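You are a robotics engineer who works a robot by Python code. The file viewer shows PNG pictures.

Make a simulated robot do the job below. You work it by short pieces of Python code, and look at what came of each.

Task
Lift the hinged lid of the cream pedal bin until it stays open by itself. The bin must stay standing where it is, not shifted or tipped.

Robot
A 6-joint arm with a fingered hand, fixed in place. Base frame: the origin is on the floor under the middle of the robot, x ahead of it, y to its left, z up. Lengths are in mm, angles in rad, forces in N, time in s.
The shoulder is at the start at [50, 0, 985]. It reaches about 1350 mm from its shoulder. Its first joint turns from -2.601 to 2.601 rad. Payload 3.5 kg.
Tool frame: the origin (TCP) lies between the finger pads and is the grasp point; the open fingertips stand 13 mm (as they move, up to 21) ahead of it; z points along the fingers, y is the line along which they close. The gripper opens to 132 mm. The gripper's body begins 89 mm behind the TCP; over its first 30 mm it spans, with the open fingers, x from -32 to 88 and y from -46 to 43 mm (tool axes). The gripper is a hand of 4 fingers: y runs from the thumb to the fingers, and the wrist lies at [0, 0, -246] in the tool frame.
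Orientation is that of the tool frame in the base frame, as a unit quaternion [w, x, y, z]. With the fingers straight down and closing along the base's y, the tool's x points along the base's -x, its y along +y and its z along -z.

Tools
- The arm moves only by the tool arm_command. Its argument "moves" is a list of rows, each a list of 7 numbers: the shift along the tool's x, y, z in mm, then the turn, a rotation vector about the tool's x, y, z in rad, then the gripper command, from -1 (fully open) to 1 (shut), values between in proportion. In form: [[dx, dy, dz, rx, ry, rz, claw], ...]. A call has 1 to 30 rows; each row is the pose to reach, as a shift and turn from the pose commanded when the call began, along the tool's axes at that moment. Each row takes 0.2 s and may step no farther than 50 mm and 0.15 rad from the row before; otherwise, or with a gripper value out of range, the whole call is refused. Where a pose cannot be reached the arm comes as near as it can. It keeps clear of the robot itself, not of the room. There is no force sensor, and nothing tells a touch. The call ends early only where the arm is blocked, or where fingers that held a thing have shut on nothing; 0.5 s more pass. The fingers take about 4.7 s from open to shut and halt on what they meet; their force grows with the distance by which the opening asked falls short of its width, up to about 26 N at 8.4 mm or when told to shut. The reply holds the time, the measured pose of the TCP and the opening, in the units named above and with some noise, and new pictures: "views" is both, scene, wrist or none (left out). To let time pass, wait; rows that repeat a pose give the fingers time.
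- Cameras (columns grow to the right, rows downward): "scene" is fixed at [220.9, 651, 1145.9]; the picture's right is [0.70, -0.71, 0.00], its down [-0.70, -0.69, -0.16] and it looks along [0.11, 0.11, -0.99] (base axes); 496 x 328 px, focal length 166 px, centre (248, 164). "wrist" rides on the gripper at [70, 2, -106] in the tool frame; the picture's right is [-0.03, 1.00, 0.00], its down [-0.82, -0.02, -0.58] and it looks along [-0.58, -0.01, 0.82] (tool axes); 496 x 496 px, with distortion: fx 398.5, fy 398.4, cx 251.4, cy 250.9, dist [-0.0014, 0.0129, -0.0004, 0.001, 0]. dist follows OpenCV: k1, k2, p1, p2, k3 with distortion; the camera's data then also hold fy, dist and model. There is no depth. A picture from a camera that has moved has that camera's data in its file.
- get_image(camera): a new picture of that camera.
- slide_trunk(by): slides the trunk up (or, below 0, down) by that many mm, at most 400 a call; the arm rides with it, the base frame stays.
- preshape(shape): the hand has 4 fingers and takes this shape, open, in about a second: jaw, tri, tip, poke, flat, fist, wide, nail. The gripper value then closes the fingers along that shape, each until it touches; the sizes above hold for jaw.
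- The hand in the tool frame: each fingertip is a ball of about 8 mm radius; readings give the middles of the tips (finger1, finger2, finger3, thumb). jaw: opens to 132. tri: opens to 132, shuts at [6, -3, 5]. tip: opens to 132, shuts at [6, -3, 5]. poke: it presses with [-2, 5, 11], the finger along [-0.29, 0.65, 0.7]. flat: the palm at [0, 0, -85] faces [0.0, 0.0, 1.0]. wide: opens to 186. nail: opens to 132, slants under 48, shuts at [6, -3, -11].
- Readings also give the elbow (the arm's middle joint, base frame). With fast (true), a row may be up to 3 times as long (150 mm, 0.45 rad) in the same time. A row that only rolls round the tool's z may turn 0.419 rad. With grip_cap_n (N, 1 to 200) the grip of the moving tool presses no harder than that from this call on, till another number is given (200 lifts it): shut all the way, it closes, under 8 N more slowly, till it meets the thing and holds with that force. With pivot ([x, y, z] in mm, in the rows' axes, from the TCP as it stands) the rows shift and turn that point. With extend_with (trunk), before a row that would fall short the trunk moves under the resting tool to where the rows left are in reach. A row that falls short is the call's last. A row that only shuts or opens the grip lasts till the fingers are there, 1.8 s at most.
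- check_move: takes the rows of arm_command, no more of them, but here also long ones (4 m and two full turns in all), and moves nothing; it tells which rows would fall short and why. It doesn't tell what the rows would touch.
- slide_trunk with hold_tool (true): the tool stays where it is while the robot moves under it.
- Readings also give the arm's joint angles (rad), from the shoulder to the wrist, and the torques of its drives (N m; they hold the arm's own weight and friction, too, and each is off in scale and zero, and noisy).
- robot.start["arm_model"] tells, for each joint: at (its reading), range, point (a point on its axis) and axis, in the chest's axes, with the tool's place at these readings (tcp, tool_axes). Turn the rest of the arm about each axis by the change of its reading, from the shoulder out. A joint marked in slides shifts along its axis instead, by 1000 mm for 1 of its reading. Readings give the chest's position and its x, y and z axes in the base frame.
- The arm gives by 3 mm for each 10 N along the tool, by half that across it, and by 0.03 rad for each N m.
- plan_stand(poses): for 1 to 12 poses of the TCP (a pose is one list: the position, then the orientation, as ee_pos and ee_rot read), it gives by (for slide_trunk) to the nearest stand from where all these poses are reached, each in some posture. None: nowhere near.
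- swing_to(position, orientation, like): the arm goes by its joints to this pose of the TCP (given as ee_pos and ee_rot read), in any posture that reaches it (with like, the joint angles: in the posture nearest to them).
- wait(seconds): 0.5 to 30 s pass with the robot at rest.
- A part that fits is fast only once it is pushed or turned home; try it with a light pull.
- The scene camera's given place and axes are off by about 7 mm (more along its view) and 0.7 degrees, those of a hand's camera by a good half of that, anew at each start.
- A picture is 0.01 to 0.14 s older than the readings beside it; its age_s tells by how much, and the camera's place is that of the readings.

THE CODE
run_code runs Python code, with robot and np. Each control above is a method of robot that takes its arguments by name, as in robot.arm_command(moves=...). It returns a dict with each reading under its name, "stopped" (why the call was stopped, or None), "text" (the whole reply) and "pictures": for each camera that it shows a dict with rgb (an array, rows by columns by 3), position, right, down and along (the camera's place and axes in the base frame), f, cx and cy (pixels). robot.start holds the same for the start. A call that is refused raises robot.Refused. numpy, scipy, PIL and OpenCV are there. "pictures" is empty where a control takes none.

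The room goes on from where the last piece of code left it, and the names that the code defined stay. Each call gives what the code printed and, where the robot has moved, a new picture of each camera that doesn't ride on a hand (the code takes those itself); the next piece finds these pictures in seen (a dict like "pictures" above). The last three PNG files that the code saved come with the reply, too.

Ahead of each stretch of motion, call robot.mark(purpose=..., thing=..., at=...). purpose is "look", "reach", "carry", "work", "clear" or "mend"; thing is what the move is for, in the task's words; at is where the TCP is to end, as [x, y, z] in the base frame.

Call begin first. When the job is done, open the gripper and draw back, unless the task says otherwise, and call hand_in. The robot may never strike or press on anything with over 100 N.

Request:
begin()

```text
The code runs in /workdir/runs/start0.
time_s: 0.0
ee_pos: [-55.2, 684.7, 738.6]
ee_rot: [0.0, 0.0, 1.0, 0.0]
opening: 131.9
shape: jaw
fingertips: [[17.8, 73.8, 5.6], [-17.9, 73.7, 4.9], [-17.8, -74.5, 5.5], [17.8, -73.1, 5.0]]
joint angles: [-1.723, 0.0, 0.119, 0.094, 0.0, -1.571, 0.152]
joint torques: [0.06, 0.02, 0.39, 0.07, 0.04, -0.03, 0.01]
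elbow: [-36.6, 583.2, 984.7]
trunk travel left (down, up): [-650.0, 320.0]
chest position: [-0.7, 0.5, 985.2]
chest axes: [[1.0, 0.0, 0.0], [0.0, 1.0, 0.0], [0.0, 0.0, 1.0]]
at 0 s; pictures: scene
```

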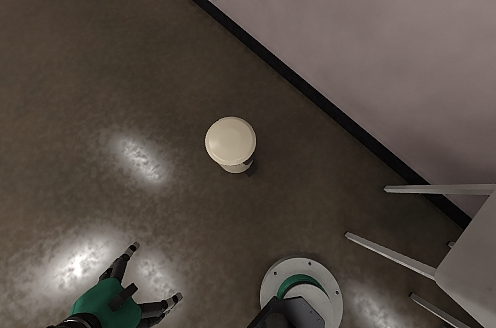

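```python
from PIL import Image
import cv2
s=robot.start
for k,v in s.items():
    if k not in('pictures',): print(k, v)
p=s['pictures']['scene']
print({k:v for k,v in p.items() if k!='rgb'})
im=Image.fromarray(p['rgb']); im.crop((185,100,285,200)).resize((1000,1000),Image.BICUBIC).save('a.png')
r=robot.get_image(camera='wrist')
w=r['pictures']['wrist']
print({k:v for k,v in w.items() if k!='rgb'})
Image.fromarray(w['rgb']).save('w.png')
im.resize((1488,984),Image.BICUBIC).save('s.png')
```

```text
stopped None
text time_s: 0.0
ee_pos: [-55.2, 684.7, 738.6]
ee_rot: [0.0, 0.0, 1.0, 0.0]
opening: 131.9
shape: jaw
fingertips: [[17.8, 73.8, 5.6], [-17.9, 73.7, 4.9], [-17.8, -74.5, 5.5], [17.8, -73.1, 5.0]]
joint angles: [-1.723, 0.0, 0.119, 0.094, 0.0, -1.571, 0.152]
joint torques: [0.06, 0.02, 0.39, 0.07, 0.04, -0.03, 0.01]
elbow: [-36.6, 583.2, 984.7]
trunk travel left (down, up): [-650.0, 320.0]
chest position: [-0.7, 0.5, 985.2]
chest axes: [[1.0, 0.0, 0.0], [0.0, 1.0, 0.0], [0.0, 0.0, 1.0]]
time_s 0.0
ee_pos [-55.2, 684.7, 738.6]
ee_rot [0.0, 0.0, 1.0, 0.0]
opening 131.9
shape jaw
fingertips [[17.8, 73.8, 5.6], [-17.9, 73.7, 4.9], [-17.8, -74.5, 5.5], [17.8, -73.1, 5.0]]
joint angles [-1.723, 0.0, 0.119, 0.094, 0.0, -1.571, 0.152]
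joint torques [0.06, 0.02, 0.39, 0.07, 0.04, -0.03, 0.01]
elbow [-36.6, 583.2, 984.7]
trunk travel left (down, up) [-650.0, 320.0]
chest position [-0.7, 0.5, 985.2]
chest axes [[1.0, 0.0, 0.0], [0.0, 1.0, 0.0], [0.0, 0.0, 1.0]]
arm_model {'at': [-1.72299, 0.00017, 0.11921, 0.09355, 0.00017, -1.57062, 0.15202], 'range': [[-2.56563, 2.56563], [0.0, 0.0], [0.0, 0.31416], [0.0, 0.31416], [-2.86234, 2.86234], [-2.00713, 2.00713], [-3.00197, 3.00197]], 'point': [[50.0, 0.0, -110.0], [50.0, 0.0, 0.0], [-22.6, 473.7, 0.0], [-39.9, 585.9, 0.0], [-39.9, 585.9, 0.0], [-55.0, 684.7, 0.0], [-55.0, 684.7, -65.0]], 'axis': [[0.0, 0.0, -1.0], [0.0, 0.0, 0.0], [-0.1516, 0.9885, 0.0], [-0.1516, 0.9885, 0.0], [-0.1516, 0.9885, 0.0], [0.9884, 0.1516, -0.0002], [-0.0003, 0.0002, -1.0]], 'slides': [False, False, True, True, False, False, False], 'tcp': [-55.1, 684.8, -246.3], 'tool_axes': [[-1.0, -0.0002, 0.0003], [-0.0002, 1.0, 0.0002], [-0.0003, 0.0002, -1.0]]}
{'position': array([ 220.9,  651. , 1145.9]), 'right': array([ 0.7025, -0.7116,  0.    ]), 'down': array([-0.7023, -0.6933, -0.1612]), 'along': array([ 0.1147,  0.1133, -0.9869]), 'f': 166.2, 'cx': 248.0, 'cy': 164.0, 'age_s': 0.021}
{'position': array([-125.1,  685.6,  846.1]), 'right': array([2.540e-02, 9.997e-01, 2.000e-04]), 'down': array([ 0.816 , -0.0208,  0.5777]), 'along': array([ 0.5775, -0.0145, -0.8163]), 'f': 398.5, 'cx': 251.4, 'cy': 250.9, 'fy': 398.4, 'dist': array([-0.0014,  0.0129, -0.0004,  0.001 ,  0.    ]), 'model': 'radial', 'age_s': 0.033}
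at 0 s; pictures: a.png, w.png, s.png
```

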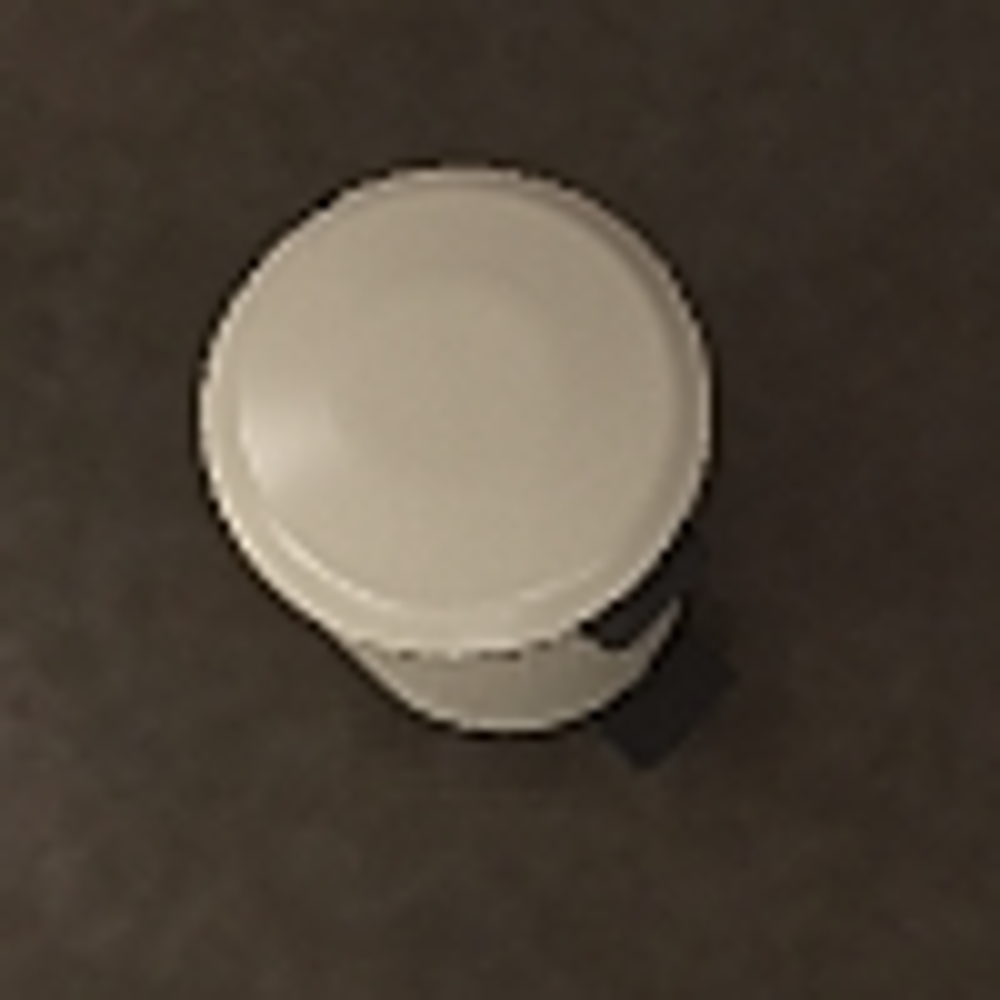

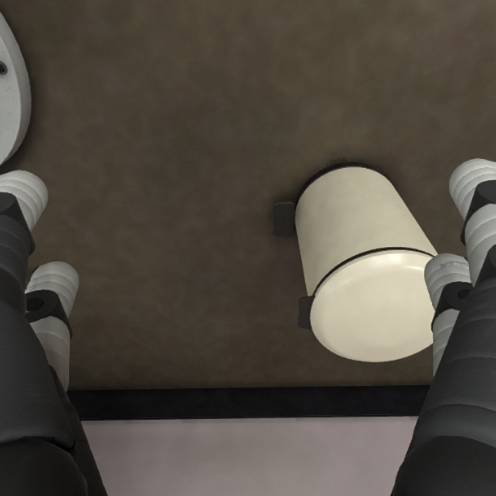

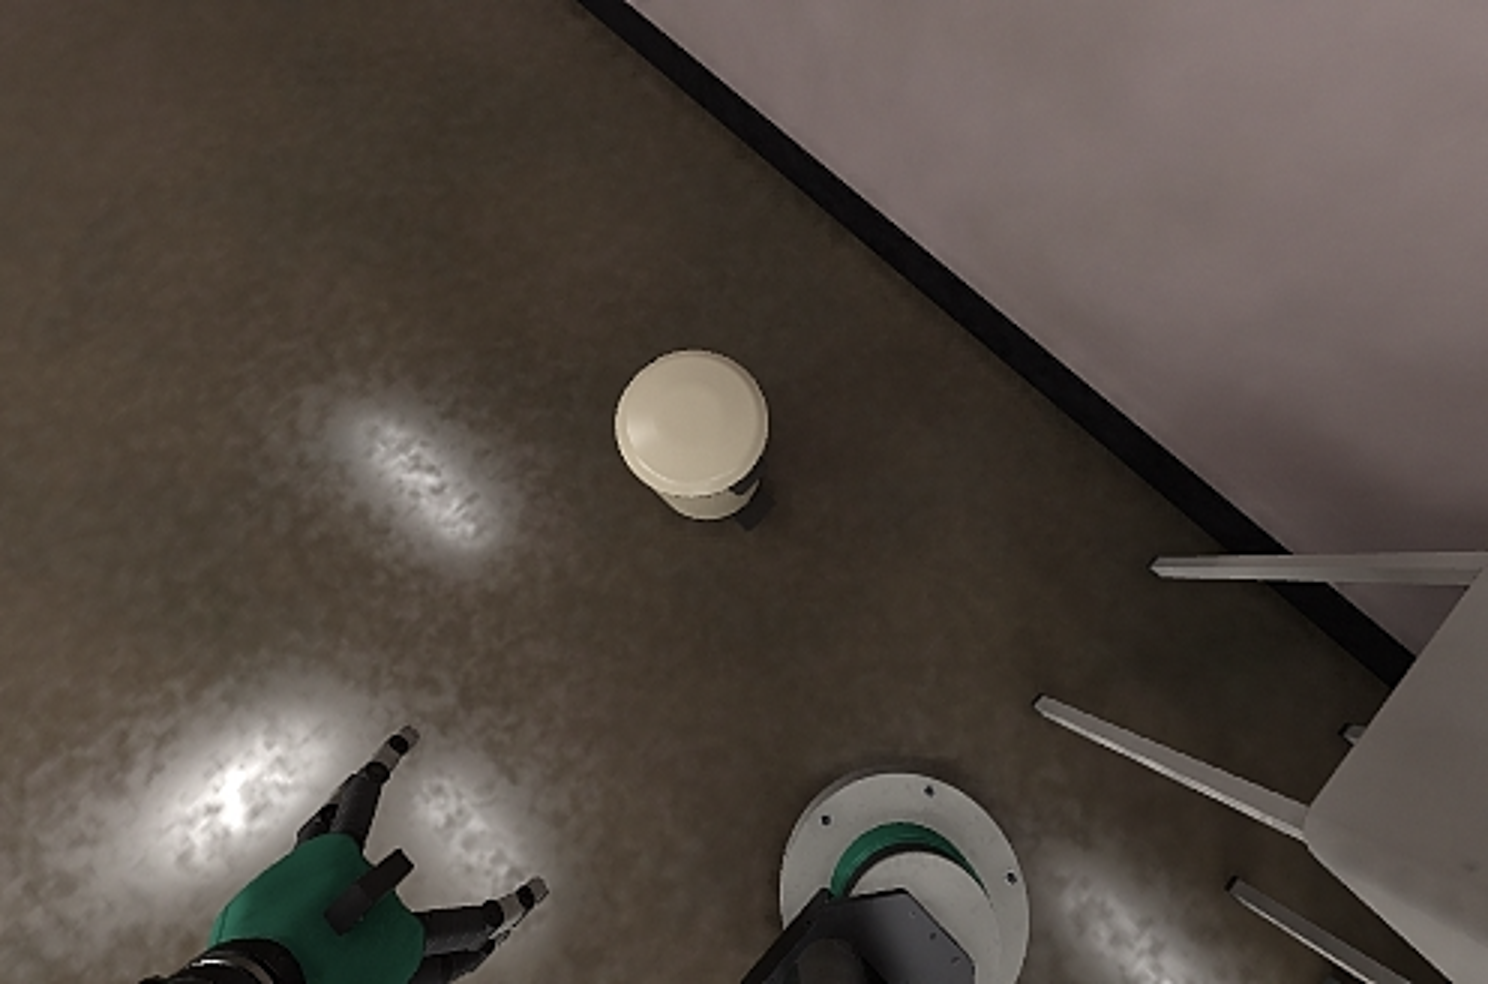

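```python
def avg(cam,n=8):
    ims=[];
    for i in range(n):
        p=robot.get_image(camera=cam)['pictures'][cam]; ims.append(p['rgb'].astype(float))
    p=dict(p); p['rgb']=np.mean(ims,0); return p
def crop(p,box,sc,name,gamma=1.0):
    a=(255*(np.clip(p['rgb'],0,255)/255)**gamma).astype(np.uint8)
    Image.fromarray(a).crop(box).resize(((box[2]-box[0])*sc,(box[3]-box[1])*sc),Image.BICUBIC).save(name)
S0=avg('scene'); W0=avg('wrist')
crop(S0,(195,105,275,185),12,'a.png',0.55)
crop(W0,(260,150,460,370),5,'w.png',0.55)
crop(W0,(280,270,350,350),12,'s.png',0.55)
print(robot.check_move(moves=[[0,0,50,0,0,0,-1],[0,0,100,0,0,0,-1],[0,0,200,0,0,0,-1],[0,0,400,0,0,0,-1]])['text'])
```

```text
would fall short: row 1, 2, 3, 4 (row 1: the arm can't take that pose from this posture; short by 50.0 mm and 0.0 rad; the last pose is in reach with the trunk moved by -400.0 mm; with extend_with the robot looks for a place from which the rows are in reach)
fingertips at the last pose, as now bent (base frame): [[-73.0, 759.0, 334.0], [-37.0, 759.0, 334.0], [-37.0, 611.0, 334.0], [-73.0, 611.0, 334.0]]
at 0 s; pictures: scene, a.png, w.png, s.png
```

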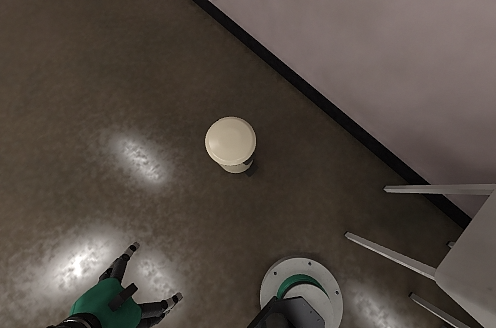

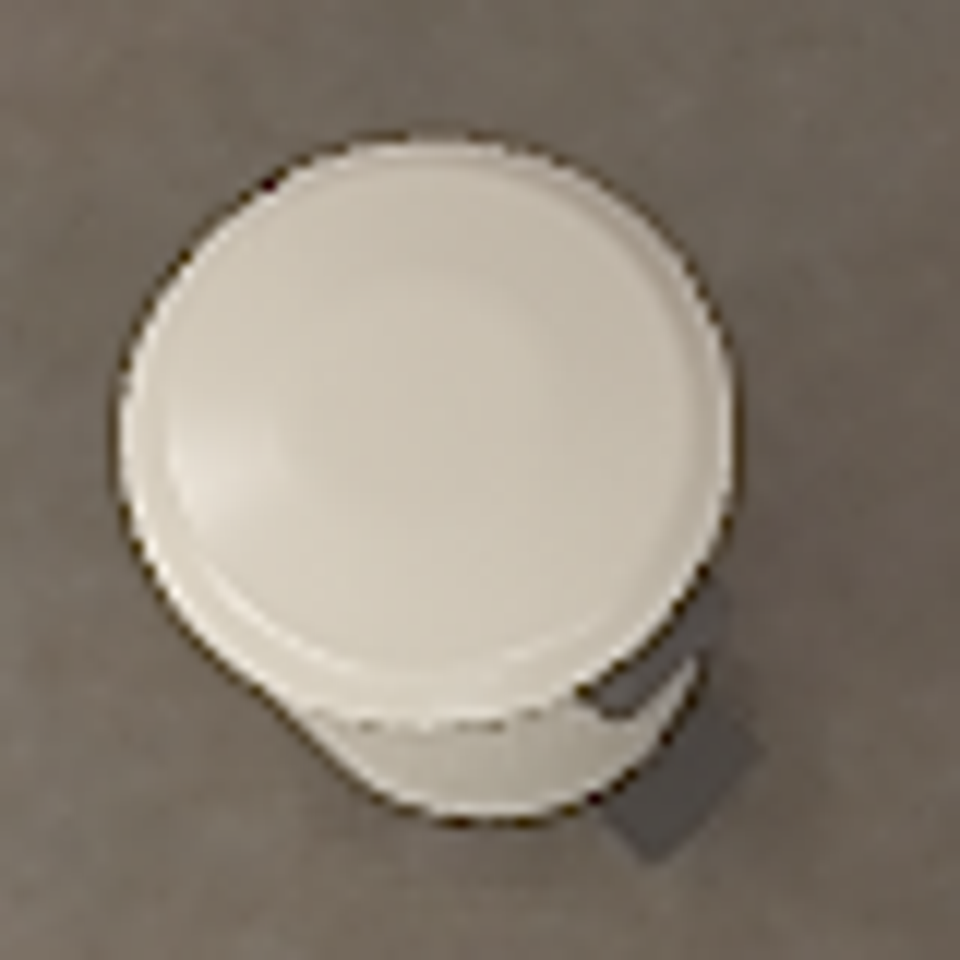

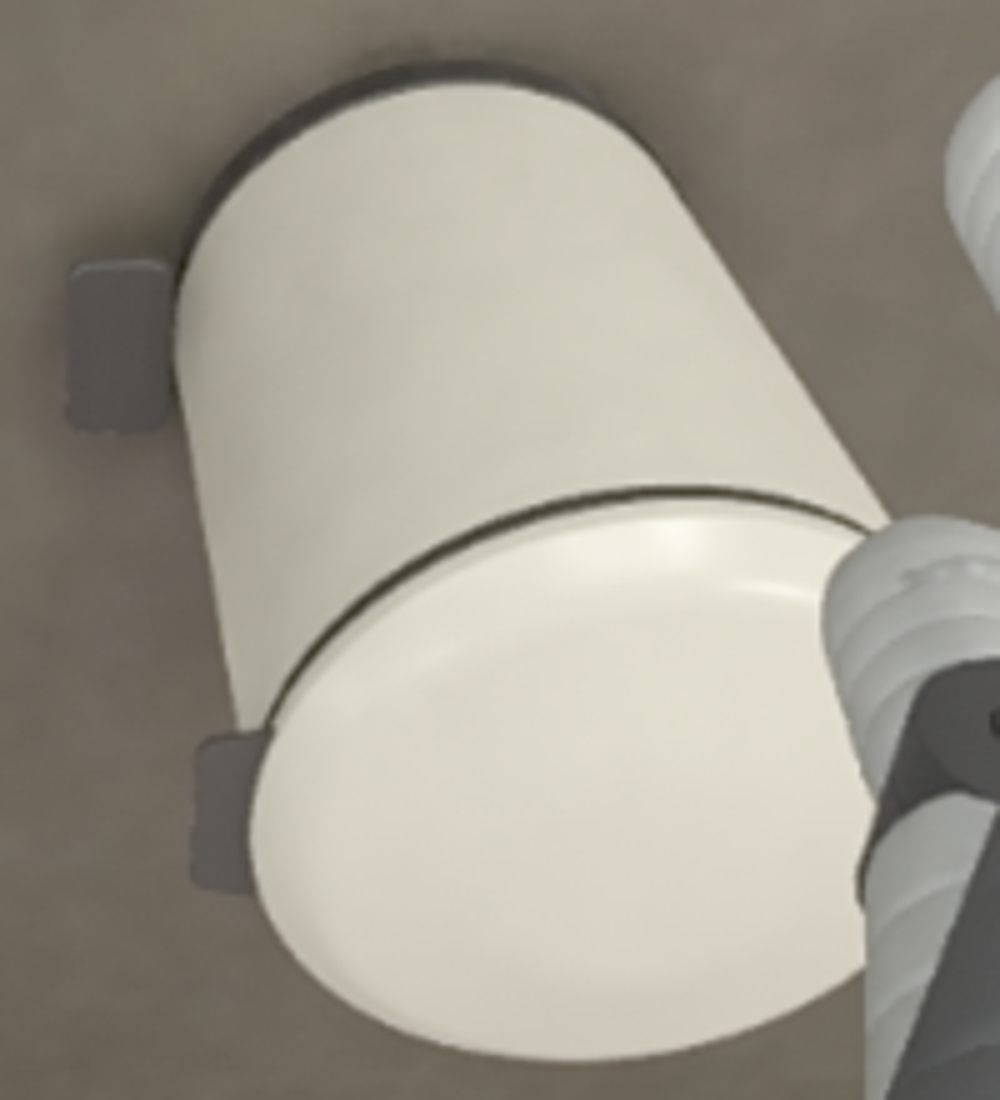

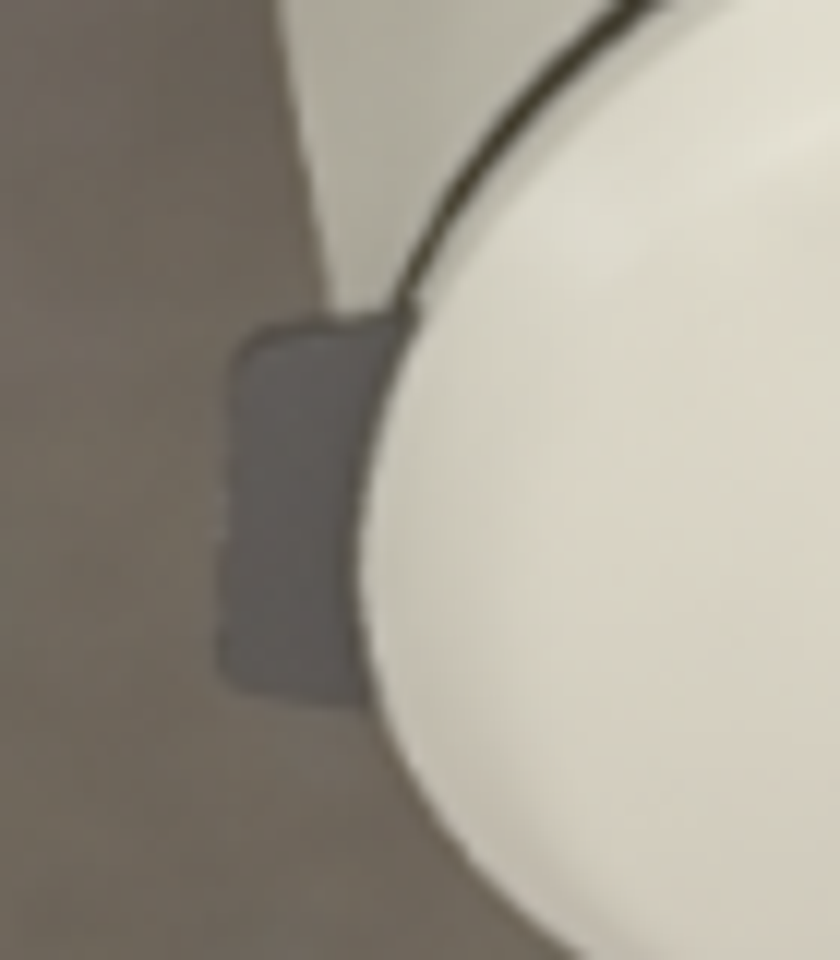

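```python
from scipy.optimize import least_squares
from scipy.spatial.transform import Rotation as Rot
from scipy import ndimage as ndi
np.set_printoptions(precision=3,suppress=True,linewidth=150)
def ray(p,u,v):
    if 'dist' in p:
        K=np.array([[p['f'],0,p['cx']],[0,p['fy'],p['cy']],[0,0,1]])
        x,y=cv2.undistortPoints(np.array([[[u,v]]],float),K,np.array(p['dist']))[0,0]
    else: x,y=(u-p['cx'])/p['f'],(v-p['cy'])/p['f']
    d=p['along']+x*p['right']+y*p['down']; return np.array(p['position']),d/np.linalg.norm(d)
def atz(p,u,v,z):
    o,d=ray(p,u,v); return o+d*(z-o[2])/d[2]
def proj(p,P):
    P=np.atleast_2d(P)-p['position']; c=np.c_[P@p['right'],P@p['down'],P@p['along']]
    K=np.array([[p['f'],0,p['cx']],[0,p.get('fy',p['f']),p['cy']],[0,0,1]])
    return cv2.projectPoints(c,np.zeros(3),np.zeros(3),K,np.array(p.get('dist',np.zeros(5))))[0][:,0]
def tri(*obs):
    A=np.zeros((3,3));b=np.zeros(3);rs=[]
    for p,u,v in obs:
        o,d=ray(p,u,v);M=np.eye(3)-np.outer(d,d);A+=M;b+=M@o;rs.append((M,o))
    X=np.linalg.solve(A,b);return X,[round(np.linalg.norm(M@(X-o)),1) for M,o in rs]
print('tab -x outer',tri((S0,246.7,165.6),(W0,299,298)))
print('tab -x inner',tri((S0,243,162.6),(W0,314.7,296)))
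print('tab +x outer',tri((S0,256.3,156.5),(W0,297.7,327.3)))
print('pedal -x outer',tri((S0,249.5,177.5),(W0,273.6,202.6)))
print('pedal +x outer',tri((S0,259,167.3),(W0,273.4,236.4)))
def edgepts(p,c,angs,r0,r1):
    g=p['rgb'].mean(2);out=[]
    for a in angs:
        rr=np.arange(r0,r1,0.1);u=c[0]+rr*np.cos(a);v=c[1]+rr*np.sin(a)
        f=ndi.map_coordinates(g,[v-0.5,u-0.5],order=3);d=np.gradient(f);i=np.argmin(d);out.append((u[i],v[i]))
    return np.array(out)
es=edgepts(S0,(230.5,141),np.radians(np.arange(140,410,8)),20,30)
ew=edgepts(W0,(378,306),np.radians(np.arange(45,180,5)),45,75)
ew2=edgepts(W0,(378,306),np.radians(np.arange(200,310,5)),45,75)
def res(x):
    r=[]
    for p,e in((S0,es),(W0,ew)):
        for u,v in e: r.append(np.linalg.norm(atz(p,u,v,x[2])[:2]-x[:2])-x[3])
    for u,v in ew2: r.append(np.linalg.norm(atz(W0,u,v,x[4])[:2]-x[:2])-x[3])
    return r
f=least_squares(res,[330,880,300,120,295]);print(f.x,np.std(f.fun))
for u,v in[(352,162),(330,166),(308,181),(299,194),(375,166)]: print(atz(W0,u,v,0))
print('wall',atz(W0,100,390,0),atz(W0,400,386,0),atz(S0,192,0,0),atz(S0,400,175,0))
```

```text
tab -x outer (array([300.67 , 744.262, 375.244]), [np.float64(5.8), np.float64(5.8)])
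tab -x inner (array([298.562, 767.992, 373.563]), [np.float64(6.8), np.float64(6.8)])
tab +x outer (array([363.015, 743.374, 378.304]), [np.float64(6.9), np.float64(6.9)])
pedal -x outer (array([289.118, 714.09 ,  80.761]), [np.float64(9.2), np.float64(9.2)])
pedal +x outer (array([380.27 , 715.733,  75.109]), [np.float64(8.0), np.float64(8.0)])
[333.628 882.659 380.009 119.288 374.276] 3.658662861164072
[234.796 902.461   0.   ]
[243.085 853.976   0.   ]
[278.787 806.425   0.   ]
[311.755 787.093   0.   ]
[245.758 955.493   0.   ]
wall [1049.324  132.054    0.   ] [1052.426 1163.752    0.   ] [1011.288 2086.696    0.   ] [1037.272  -19.133    0.   ]
at 0 s; pictures: none, as the robot has not moved
```

```python
for n,(u,v) in dict(leg1=(347,235),leg2=(385,189),leg3=(411,295),leg4=(449,245),base=(301,297)).items(): print(n,atz(S0,u,v,0))
print('seat',atz(S0,435,278,430))
def Rq(q): return Rot.from_quat([q[1],q[2],q[3],q[0]]).as_matrix()
def qR(R):
    q=Rot.from_matrix(R).as_quat(); return [float(q[3]),float(q[0]),float(q[1]),float(q[2])]
R0=Rq(s['ee_rot']);P0=np.array(s['ee_pos'])
tips=np.array(s['fingertips'])@R0.T+P0
print(proj(S0,tips),proj(W0,tips))
def Rp(pitch,yaw=0.0): # tool z toward +y (turned by yaw), raised by pitch; thumb side down
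    return (Rot.from_euler('z',yaw)*Rot.from_euler('x',np.pi/2+pitch)).as_matrix()@np.diag([-1.,1,-1])
poses=[]
for wy,pt in[(480,-20),(545,-20),(560,10),(640,30),(790,40)]:
    R=Rp(np.radians(pt));P=np.array([332,wy,500])+246*R[:,2];poses.append([float(x) for x in P]+qR(R))
print(robot.plan_stand(poses=poses)['text'])
crop(S0,(230,170,496,328),5,'a.png',0.6)
crop(S0,(40,220,200,328),7,'s.png',0.6)
```

```text
leg1 [473.941  -7.554   0.   ]
leg2 [887.414  -3.535   0.   ]
leg3 [ 478.188 -512.494    0.   ]
leg4 [ 889.877 -516.115    0.   ]
base [ -8.39  -35.402   0.   ]
seat [ 497.089 -107.585  430.   ]
[[126.153 249.449]
 [137.95  237.984]
 [180.11  287.036]
 [167.575 299.306]] [[495.886 170.684]
 [463.192 265.522]
 [ 49.095 272.572]
 [ 16.015 182.998]]
by: None
at 0 s; pictures: scene, a.png, s.png
```

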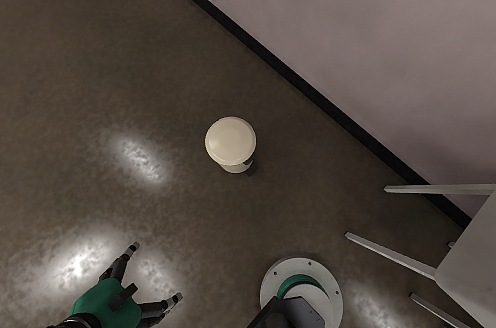

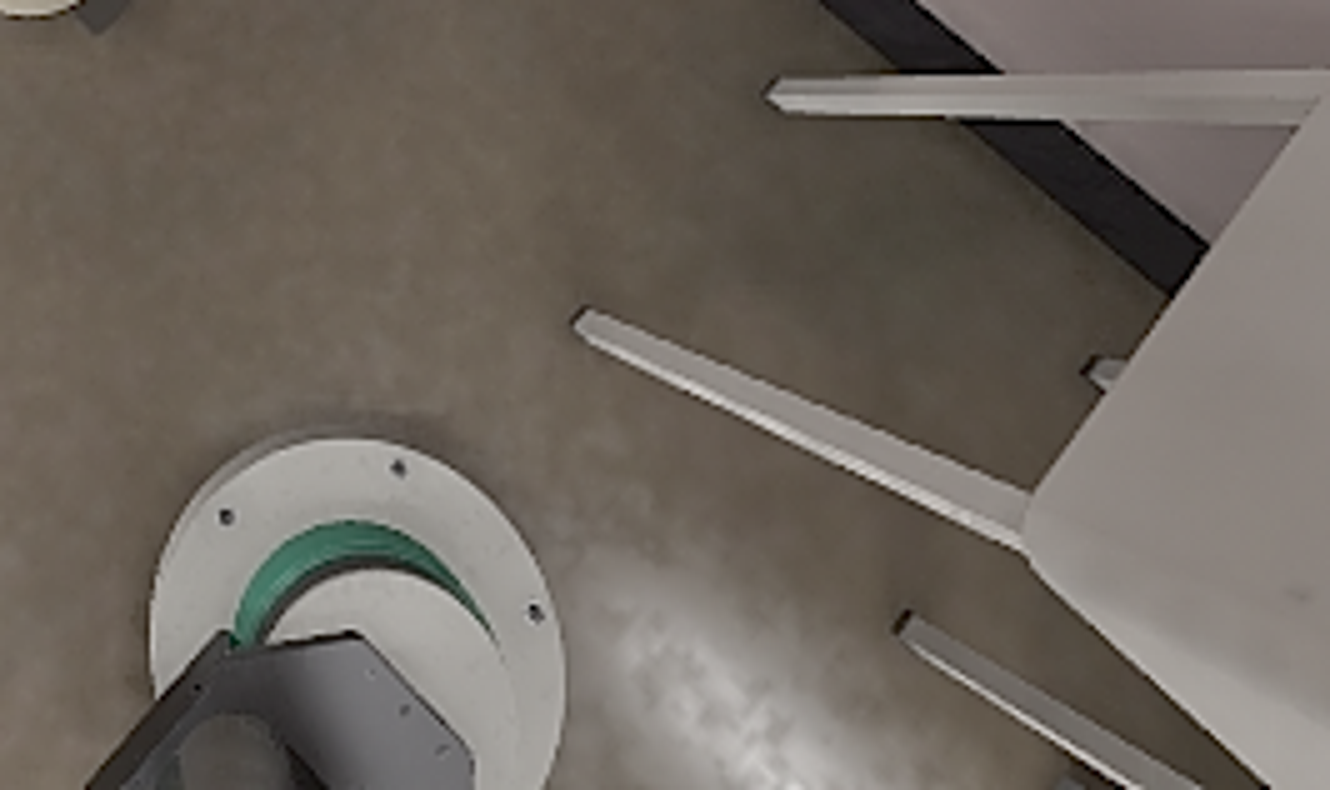

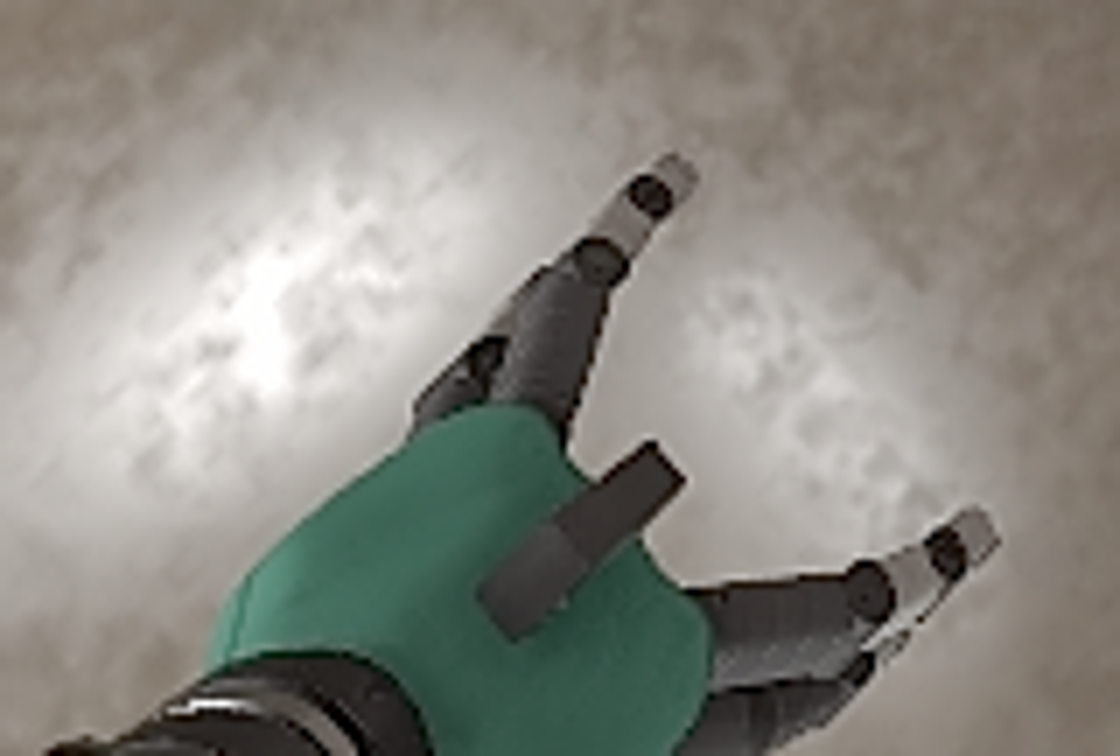

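```python
def atplane(p,u,v,n,c):
    o,d=ray(p,u,v);n=np.array(n,float);return o+d*(c-o@n)/(d@n)
for (a,b) in[(678,173),(650,195),(600,262),(540,400),(980,528),(946,555),(868,592),(712,630)]:
    print((atplane(S0,40+a/7,220+b/7,[1,0,0],-37.2)-P0)@R0)
def rows_for(Pc,Rc,poses,g=-1):
    return [[float(x) for x in np.r_[Rc.T@(P-Pc),Rot.from_matrix(Rc.T@R).as_rotvec(),g]] for P,R in poses]
ps=[]
for wx,wy,pt in[(100,600,-60),(332,480,-20),(332,545,-20),(332,520,0),(332,560,20),(332,640,30),(332,790,40)]:
    R=Rp(np.radians(pt));ps.append((np.array([wx,wy,984.8])+246.3*R[:,2],R))
print(robot.check_move(moves=rows_for(P0,R0,ps))['text'])
crop(W0,(0,150,120,420),4,'a.png',0.6)
crop(W0,(376,150,496,420),4,'s.png',0.6)
```

```text
[-18.     59.904 -12.379]
[-18.     57.441 -27.71 ]
[-18.     46.337 -58.347]
[-18.     23.074 -98.474]
[-18.    -84.677 -12.268]
[-18.    -80.634 -30.026]
[-18.    -68.791 -59.836]
[ -18.     -44.731 -101.184]
would fall short: row 1, 2, 3, 4, 5, 6, 7 (row 1: the arm can't take that pose from this posture; short by 154.0 mm and 0.489 rad; another posture of the arm reaches the last pose; with extend_with the robot looks for a place from which the rows are in reach)
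fingertips at the last pose, as now bent (base frame): [[314.0, 935.0, 1203.0], [350.0, 935.0, 1203.0], [350.0, 1030.0, 1090.0], [314.0, 1030.0, 1090.0]]
at 0 s; pictures: scene, a.png, s.png
```

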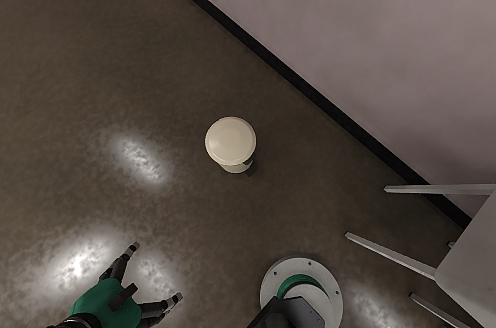

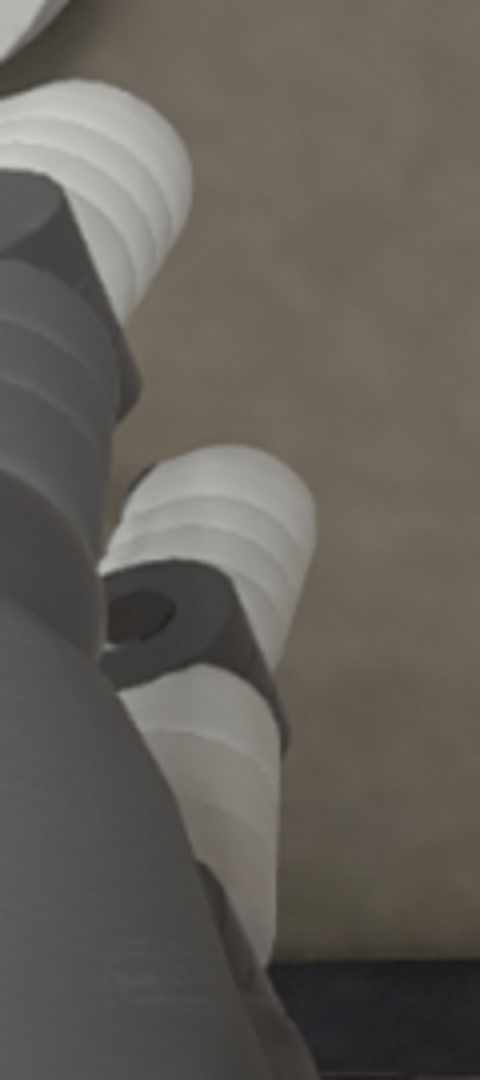

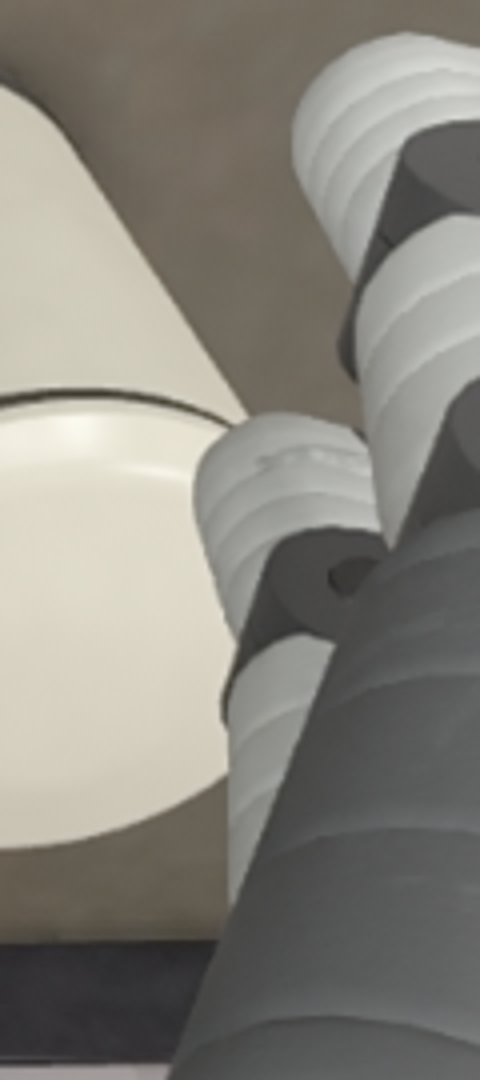

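```python
robot.mark(purpose="reach",thing="lid of the cream pedal bin",at=[332,765,385])
r=robot.slide_trunk(by=-200);print(r['text'])
W1=avg('wrist')
Image.fromarray(W1['rgb'].astype(np.uint8)).resize((992,992),Image.BICUBIC).save('w.png')
print(proj(W1,[[300,744,375],[363,743,378]]))
```

```text
time_s: 2.8
ee_pos: [-54.3, 684.4, 539.1]
ee_rot: [0.0, 0.0, 1.0, 0.0]
opening: 131.9
shape: jaw
fingertips: [[17.8, 73.8, 5.6], [-17.9, 73.7, 4.9], [-17.8, -74.5, 5.5], [17.8, -73.1, 5.0]]
joint angles: [-1.723, 0.0, 0.119, 0.094, 0.0, -1.571, 0.152]
joint torques: [0.16, 0.04, 0.0, 0.12, 0.05, -0.04, 0.02]
elbow: [-38.1, 585.3, 787.9]
trunk travel left (down, up): [-450.0, 520.0]
chest position: [0.6, -0.2, 785.5]
chest axes: [[1.0, 0.0, 0.0], [0.0, 1.0, 0.0], [0.0, 0.0, 1.0]]
[[309.902 412.214]
 [306.389 443.712]]
at 3 s; pictures: scene, w.png
```

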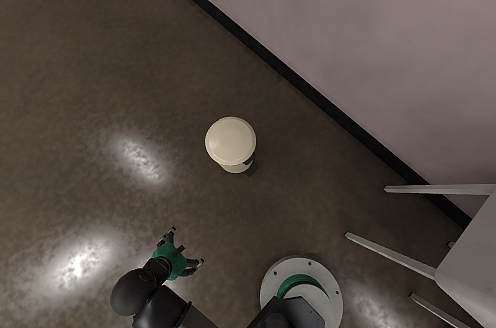

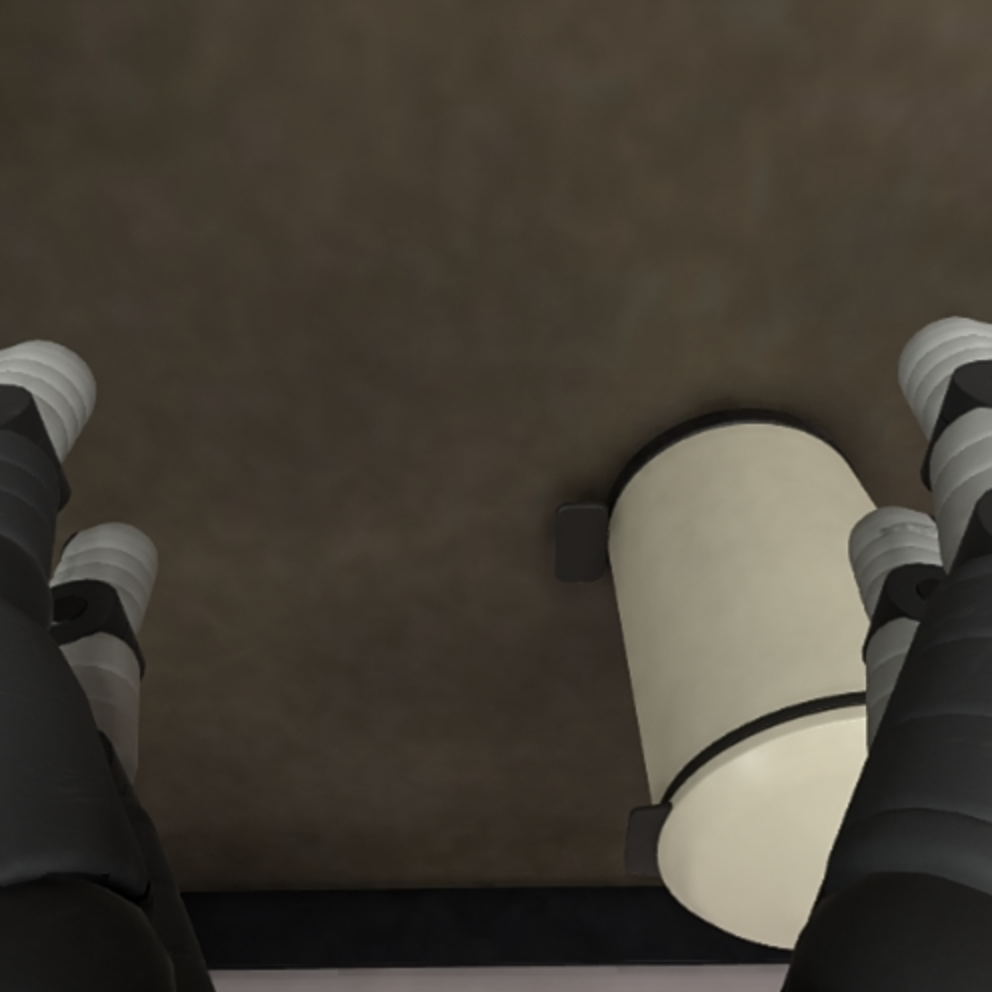

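```python
crop(W1,(295,380,365,460),12,'a.png',0.5)
crop(W1,(260,235,330,315),12,'s.png',0.5)
S1=avg('scene');crop(S1,(90,210,340,328),5,'w.png',0.5)
print({k:v for k,v in W1.items() if k!='rgb'})
```

```text
{'position': array([-124.6,  685.5,  647.1]), 'right': array([0.024, 1.   , 0.001]), 'down': array([ 0.817, -0.02 ,  0.577]), 'along': array([ 0.576, -0.013, -0.817]), 'f': 398.5, 'cx': 251.4, 'cy': 250.9, 'fy': 398.4, 'dist': array([-0.001,  0.013, -0.   ,  0.001,  0.   ]), 'model': 'radial', 'age_s': 0.045}
at 3 s; pictures: a.png, s.png, w.png
```

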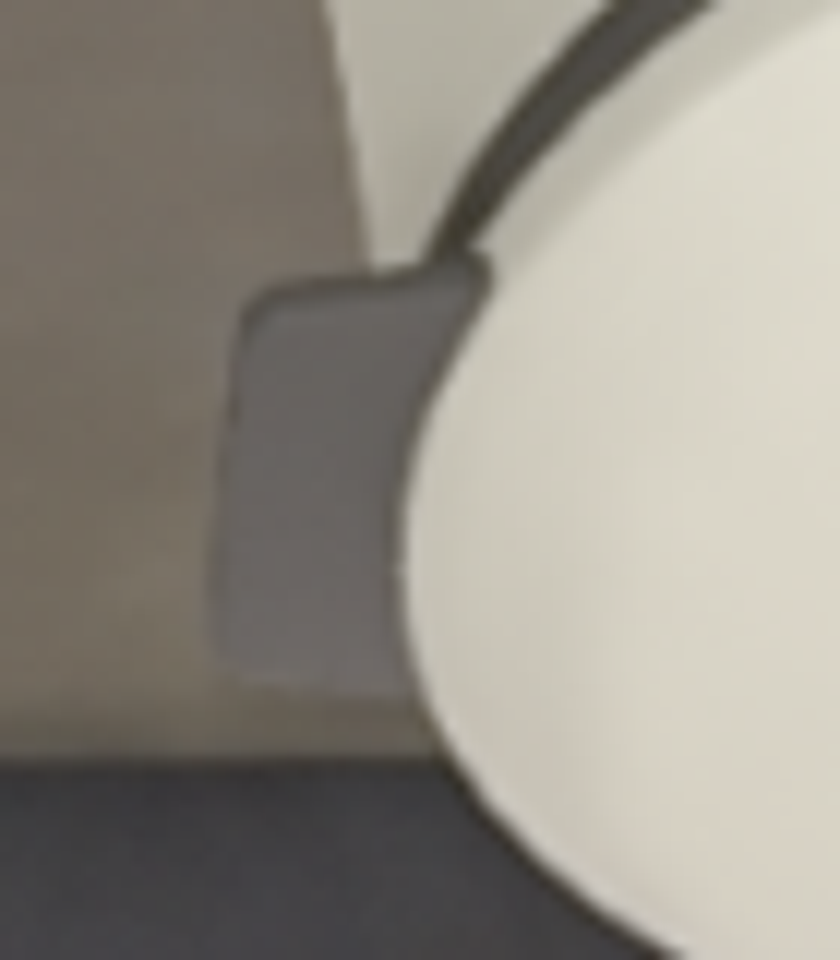

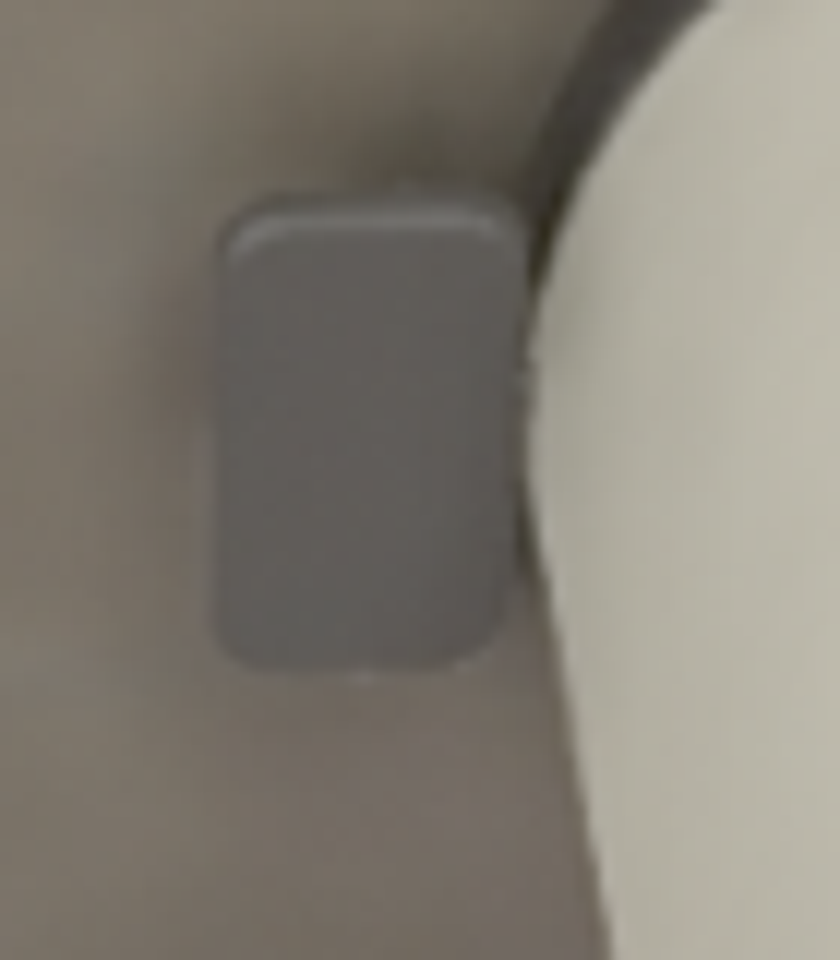

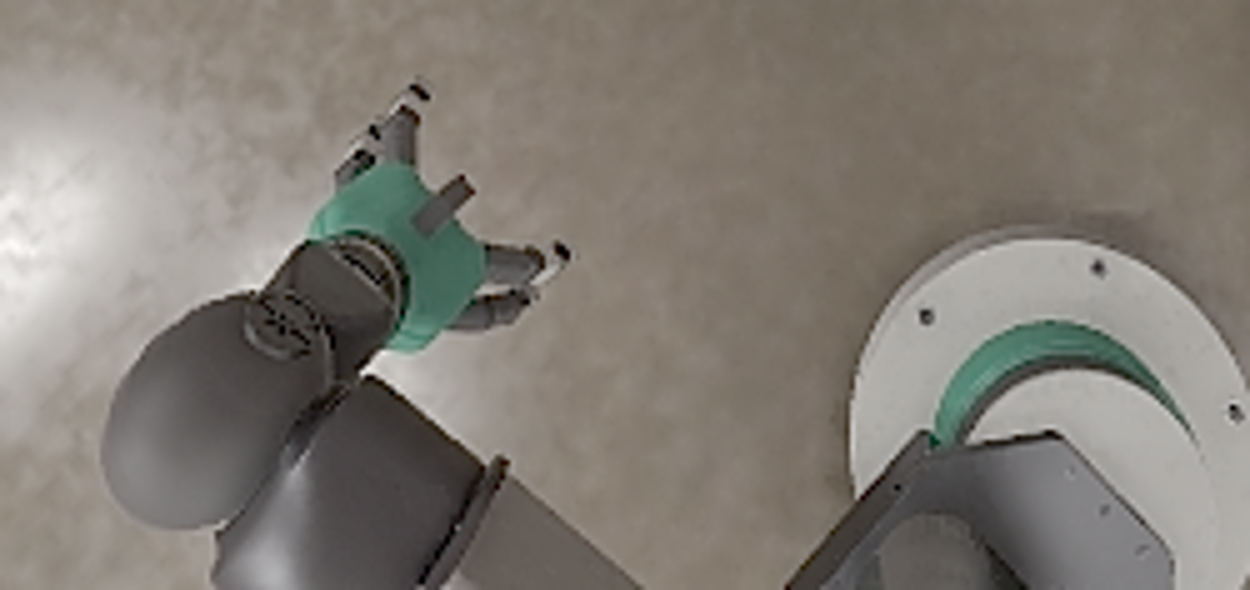

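```python
obs={
't_out-':[(S0,246.7,165.6),(W0,299.2,297.9),(W1,315.2,404.6)],
't_in-':[(S0,243,162.6),(W0,314.7,296.3),(W1,335.8,402.6)],
't_out+':[(S0,256.3,156.5),(W0,297.7,327.4),(W1,312.0,436.3)],
'p_out-':[(S0,249.5,177.5),(W0,273.6,202.3),(W1,277.6,251.8)],
'p_out+':[(S0,259,167.3),(W0,273.4,236.6),(W1,277.0,291.0)]}
for k,o in obs.items(): print(k,tri(*o[1:]),tri(*o))
for (a,b) in[(370,375),(216,540),(500,458),(110,490),(310,470)]:
    print(atplane(S1,90+a/5,210+b/5,[0.988,0.152,0],49.4),atplane(S1,90+a/5,210+b/5,[0.988,0.152,0],49.4+45))
print('skirting',atz(W0,250,387.5,0),atz(W1,250,443.6,0))
ps=[]
for t in np.linspace(0,1,16)[1:]:
    R=Rp(np.radians(-90+65*t));w=np.array([-55,685,785.3])*(1-t)+t*np.array([332,480,785.3]);ps.append((w+246.3*R[:,2],R))
for wy,pt in[(540,-25),(530,-18),(530,-10),(530,-3),(530,4),(540,10),(550,16),(580,22),(620,27),(670,31),(720,34),(790,35)]:
    R=Rp(np.radians(pt));ps.append((np.array([332,wy,785.3])+246.3*R[:,2],R))
print(robot.check_move(moves=rows_for(np.array(r['ee_pos']),R0,ps))['text'])
```

```text
t_out- (array([324.744, 754.684, 348.732]), [np.float64(0.7), np.float64(0.7)]) (array([302.566, 747.397, 366.964]), [np.float64(8.0), np.float64(5.7), np.float64(5.2)])
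t_in- (array([322.73 , 780.495, 347.69 ]), [np.float64(0.7), np.float64(0.7)]) (array([300.222, 771.301, 366.316]), [np.float64(9.0), np.float64(6.2), np.float64(5.6)])
t_out+ (array([390.453, 754.414, 352.716]), [np.float64(0.5), np.float64(0.5)]) (array([365.583, 746.58 , 370.387]), [np.float64(9.2), np.float64(6.3), np.float64(5.7)])
p_out- (array([323.178, 726.361,  16.933]), [np.float64(0.1), np.float64(0.1)]) (array([290.75 , 717.475,  68.035]), [np.float64(12.0), np.float64(7.6), np.float64(6.4)])
p_out+ (array([407.208, 725.464,  35.469]), [np.float64(0.3), np.float64(0.3)]) (array([382.027, 718.443,  67.907]), [np.float64(10.4), np.float64(6.4), np.float64(5.3)])
[-48.401 639.608 750.269] [ -3.149 641.523 816.749]
[-48.628 641.082 846.028] [ -3.338 642.748 896.417]
[-38.26  573.691 738.046] [  5.288 586.682 806.58 ]
[-53.908 675.405 856.195] [ -7.731 671.304 904.876]
[-47.364 632.863 804.687] [ -2.286 635.911 862.023]
skirting [1048.357  651.017    0.   ] [1043.153  653.8      0.   ]
every row is in reach
fingertips at the last pose, as now bent (base frame): [[313.0, 954.0, 990.0], [349.0, 954.0, 990.0], [349.0, 1039.0, 869.0], [313.0, 1039.0, 869.0]]
at 3 s; pictures: scene
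```

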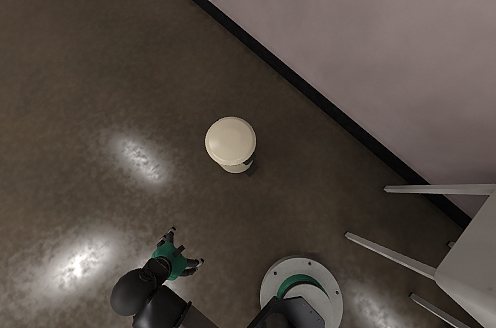

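```python
def adj(p,x):
    M=np.c_[p['right'],p['down'],p['along']];M2=M@Rot.from_rotvec(x[3:6]).as_matrix()
    q=dict(p);q['position']=p['position']+M@x[:3];q['right'],q['down'],q['along']=M2.T;return q
plate=edgepts(S0,(301,299),np.radians(np.r_[np.arange(265,390,6),np.arange(170,195,6)]),36,48)
keys=list(obs)
def cam(p,x): return adj(p,x[6:12] if 'dist' in p else x[:6])
def res(x):
    r_=list(x[:3]/[4,4,8])+list(x[3:6]/0.01)+list(x[6:9]/[2.5,2.5,4])+list(x[9:12]/0.006)
    X=x[12:27].reshape(5,3)
    for k,Xk in zip(keys,X):
        for p,u,v in obs[k]: r_+=list((proj(cam(p,x),Xk)[0]-[u,v])/0.6)
    r_+=[(X[0,2]-X[1,2])/.5,(X[0,2]-X[2,2])/.5,(X[3,2]-X[4,2])/.5]
    c=cam(S0,x)
    r_+=[(np.linalg.norm(atz(c,u,v,x[27])[:2])-x[28])/5 for u,v in plate]+[(x[27]-30)/15]
    for (a,b),sg in(((678,173),1),((980,528),-1)):
        r_+=list((proj(c,P0+R0@[-18,74*sg,3])[0]-[40+a/7,220+b/7])/2.0)
    r_.append((atz(cam(W0,x),250,387.5,0)[0]-atz(cam(W1,x),250,443.6,0)[0])/4)
    return r_
x0=np.r_[np.zeros(12),np.concatenate([tri(*obs[k])[0] for k in keys]),30,230]
f=least_squares(res,x0,x_scale='jac');print(f.x[:12],f.x[12:27].reshape(5,3),f.x[27:],f.fun)
print(np.sqrt(np.diag(np.linalg.inv(f.jac.T@f.jac)))[12:21])
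```

```text
[-0.485 -3.99   0.216  0.021 -0.     0.002 -0.052 -0.428 -2.392  0.005  0.003  0.001] [[317.534 755.528 351.657]
 [314.583 780.832 351.546]
 [387.059 755.79  351.831]
 [310.597 727.801  28.867]
 [406.844 728.076  28.888]] [ 43.937 241.058] [-0.121 -0.997  0.027  2.121 -0.01   0.248 -0.021 -0.171 -0.598  0.78   0.418  0.225  0.13   0.358  0.357 -0.41  -0.18   0.455 -0.579  0.096  0.209
 -0.582 -0.242  0.729  0.64  -1.148  0.226  0.055 -0.271 -0.686 -0.234  0.153 -0.441 -0.326  0.348  0.389  0.364  0.335 -0.357  0.709  0.446 -0.651
  0.223 -0.347 -0.041 -0.47  -0.434  0.117  0.147 -0.036  0.122  0.135  0.215  0.342  0.258  0.311  0.366  0.415  0.209 -4.783  0.692  0.191  0.488
  0.422  0.576  0.517 -0.955 -0.1    0.057  0.688  0.512  0.929 -0.114 -0.153 -0.515 -0.176  1.449]
[3.772 2.964 3.673 3.804 2.978 3.68  4.242 3.194 3.691]
at 3 s; pictures: none, as the robot has not moved
```

```python
XC=f.x.copy()
robot.mark(purpose="reach",thing="lid of the cream pedal bin",at=[352,772,372])
r=robot.slide_trunk(by=-298);print(r['text'])
W2=avg('wrist');Image.fromarray(W2['rgb'].astype(np.uint8)).resize((992,992),Image.BICUBIC).save('w.png')
WZ=487.0;L=246.3
def pose(x,y,pt,yaw=0.):
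    R=Rp(pt,yaw);return np.array([x,y,WZ+L*R[2,2]]),R
ss=lambda t:t*t*(3-2*t)
N=20;ps=[];gs=[]
for t in np.linspace(0,1,N+1)[1:]:
    u=ss(t);b=lambda a,b_,c:(1-u)**2*a+2*u*(1-u)*b_+u*u*c
    ps.append(pose(b(-55,250,352),b(685,660,722),np.radians(b(-90,-50,-28))));gs.append(-1+0.94*min(1,t*1.2))
for (P,R),g in zip(ps,gs):
    h=8+33*(1-g);T=np.array([[18,h,10],[-18,h,10],[-18,-h,10],[18,-h,10]])@R.T+P
    dtab=np.linalg.norm(T-np.clip(T,[315,755,345],[390,785,352]),axis=1).min()-9
    print(P,round(g,2),round((np.linalg.norm(T[:,:2]-[352,899],axis=1)-125-9).min()),round(dtab))
rows=rows_for(np.array([-55,684.7,WZ-L]),R0,ps)
for a,g in zip(rows,gs):a[6]=float(g)
print(np.linalg.norm(np.diff(np.array(rows)[:,:3],axis=0),axis=1).max(),robot.check_move(moves=rows)['text'])
```

```text
time_s: 6.6
ee_pos: [-55.0, 685.2, 241.5]
ee_rot: [0.0, 0.0, 1.0, 0.0]
opening: 131.9
shape: jaw
fingertips: [[17.8, 73.8, 5.6], [-17.9, 73.7, 4.9], [-17.8, -74.5, 5.5], [17.8, -73.1, 5.0]]
joint angles: [-1.723, 0.0, 0.119, 0.094, 0.0, -1.571, 0.152]
joint torques: [0.01, 0.03, 0.13, 0.04, 0.05, -0.05, 0.01]
elbow: [-41.6, 586.7, 487.2]
trunk travel left (down, up): [-152.0, 818.0]
chest position: [0.7, -0.2, 487.6]
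chest axes: [[1.0, 0.0, 0.0], [0.0, 1.0, 0.0], [0.0, 0.0, 1.0]]
[-50.588 684.642 240.713] -0.94 276 357
[-38.079 683.668 240.886] -0.89 265 344
[-18.692 682.284 241.561] -0.83 248 325
[  6.244 680.741 243.173] -0.77 227 299
[ 35.356 679.312 246.136] -0.72 202 270
[ 67.289 678.259 250.77 ] -0.66 176 237
[100.753 677.819 257.231] -0.61 149 202
[134.567 678.18  265.495] -0.55 124 166
[167.692 679.47  275.361] -0.49 100 131
[199.25  681.75  286.483] -0.44 80 97
[228.539 685.002 298.417] -0.38 63 66
[255.039 689.132 310.67 ] -0.32 50 39
[278.408 693.969 322.75 ] -0.27 40 19
[298.465 699.275 334.201] -0.21 32 14
[315.169 704.749 344.623] -0.15 27 20
[328.588 710.045 353.683] -0.1 23 27
[338.858 714.788 361.108] -0.06 20 33
[346.129 718.596 366.667] -0.06 17 39
[350.51  721.106 370.157] -0.06 16 40
[352.    722.    371.369] -0.06 15 38
34.811805000179604 every row is in reach
fingertips at the last pose, as now bent (base frame): [[334.0, 761.0, 435.0], [370.0, 761.0, 435.0], [370.0, 692.0, 304.0], [334.0, 692.0, 304.0]]
at 7 s; pictures: scene, w.png
```

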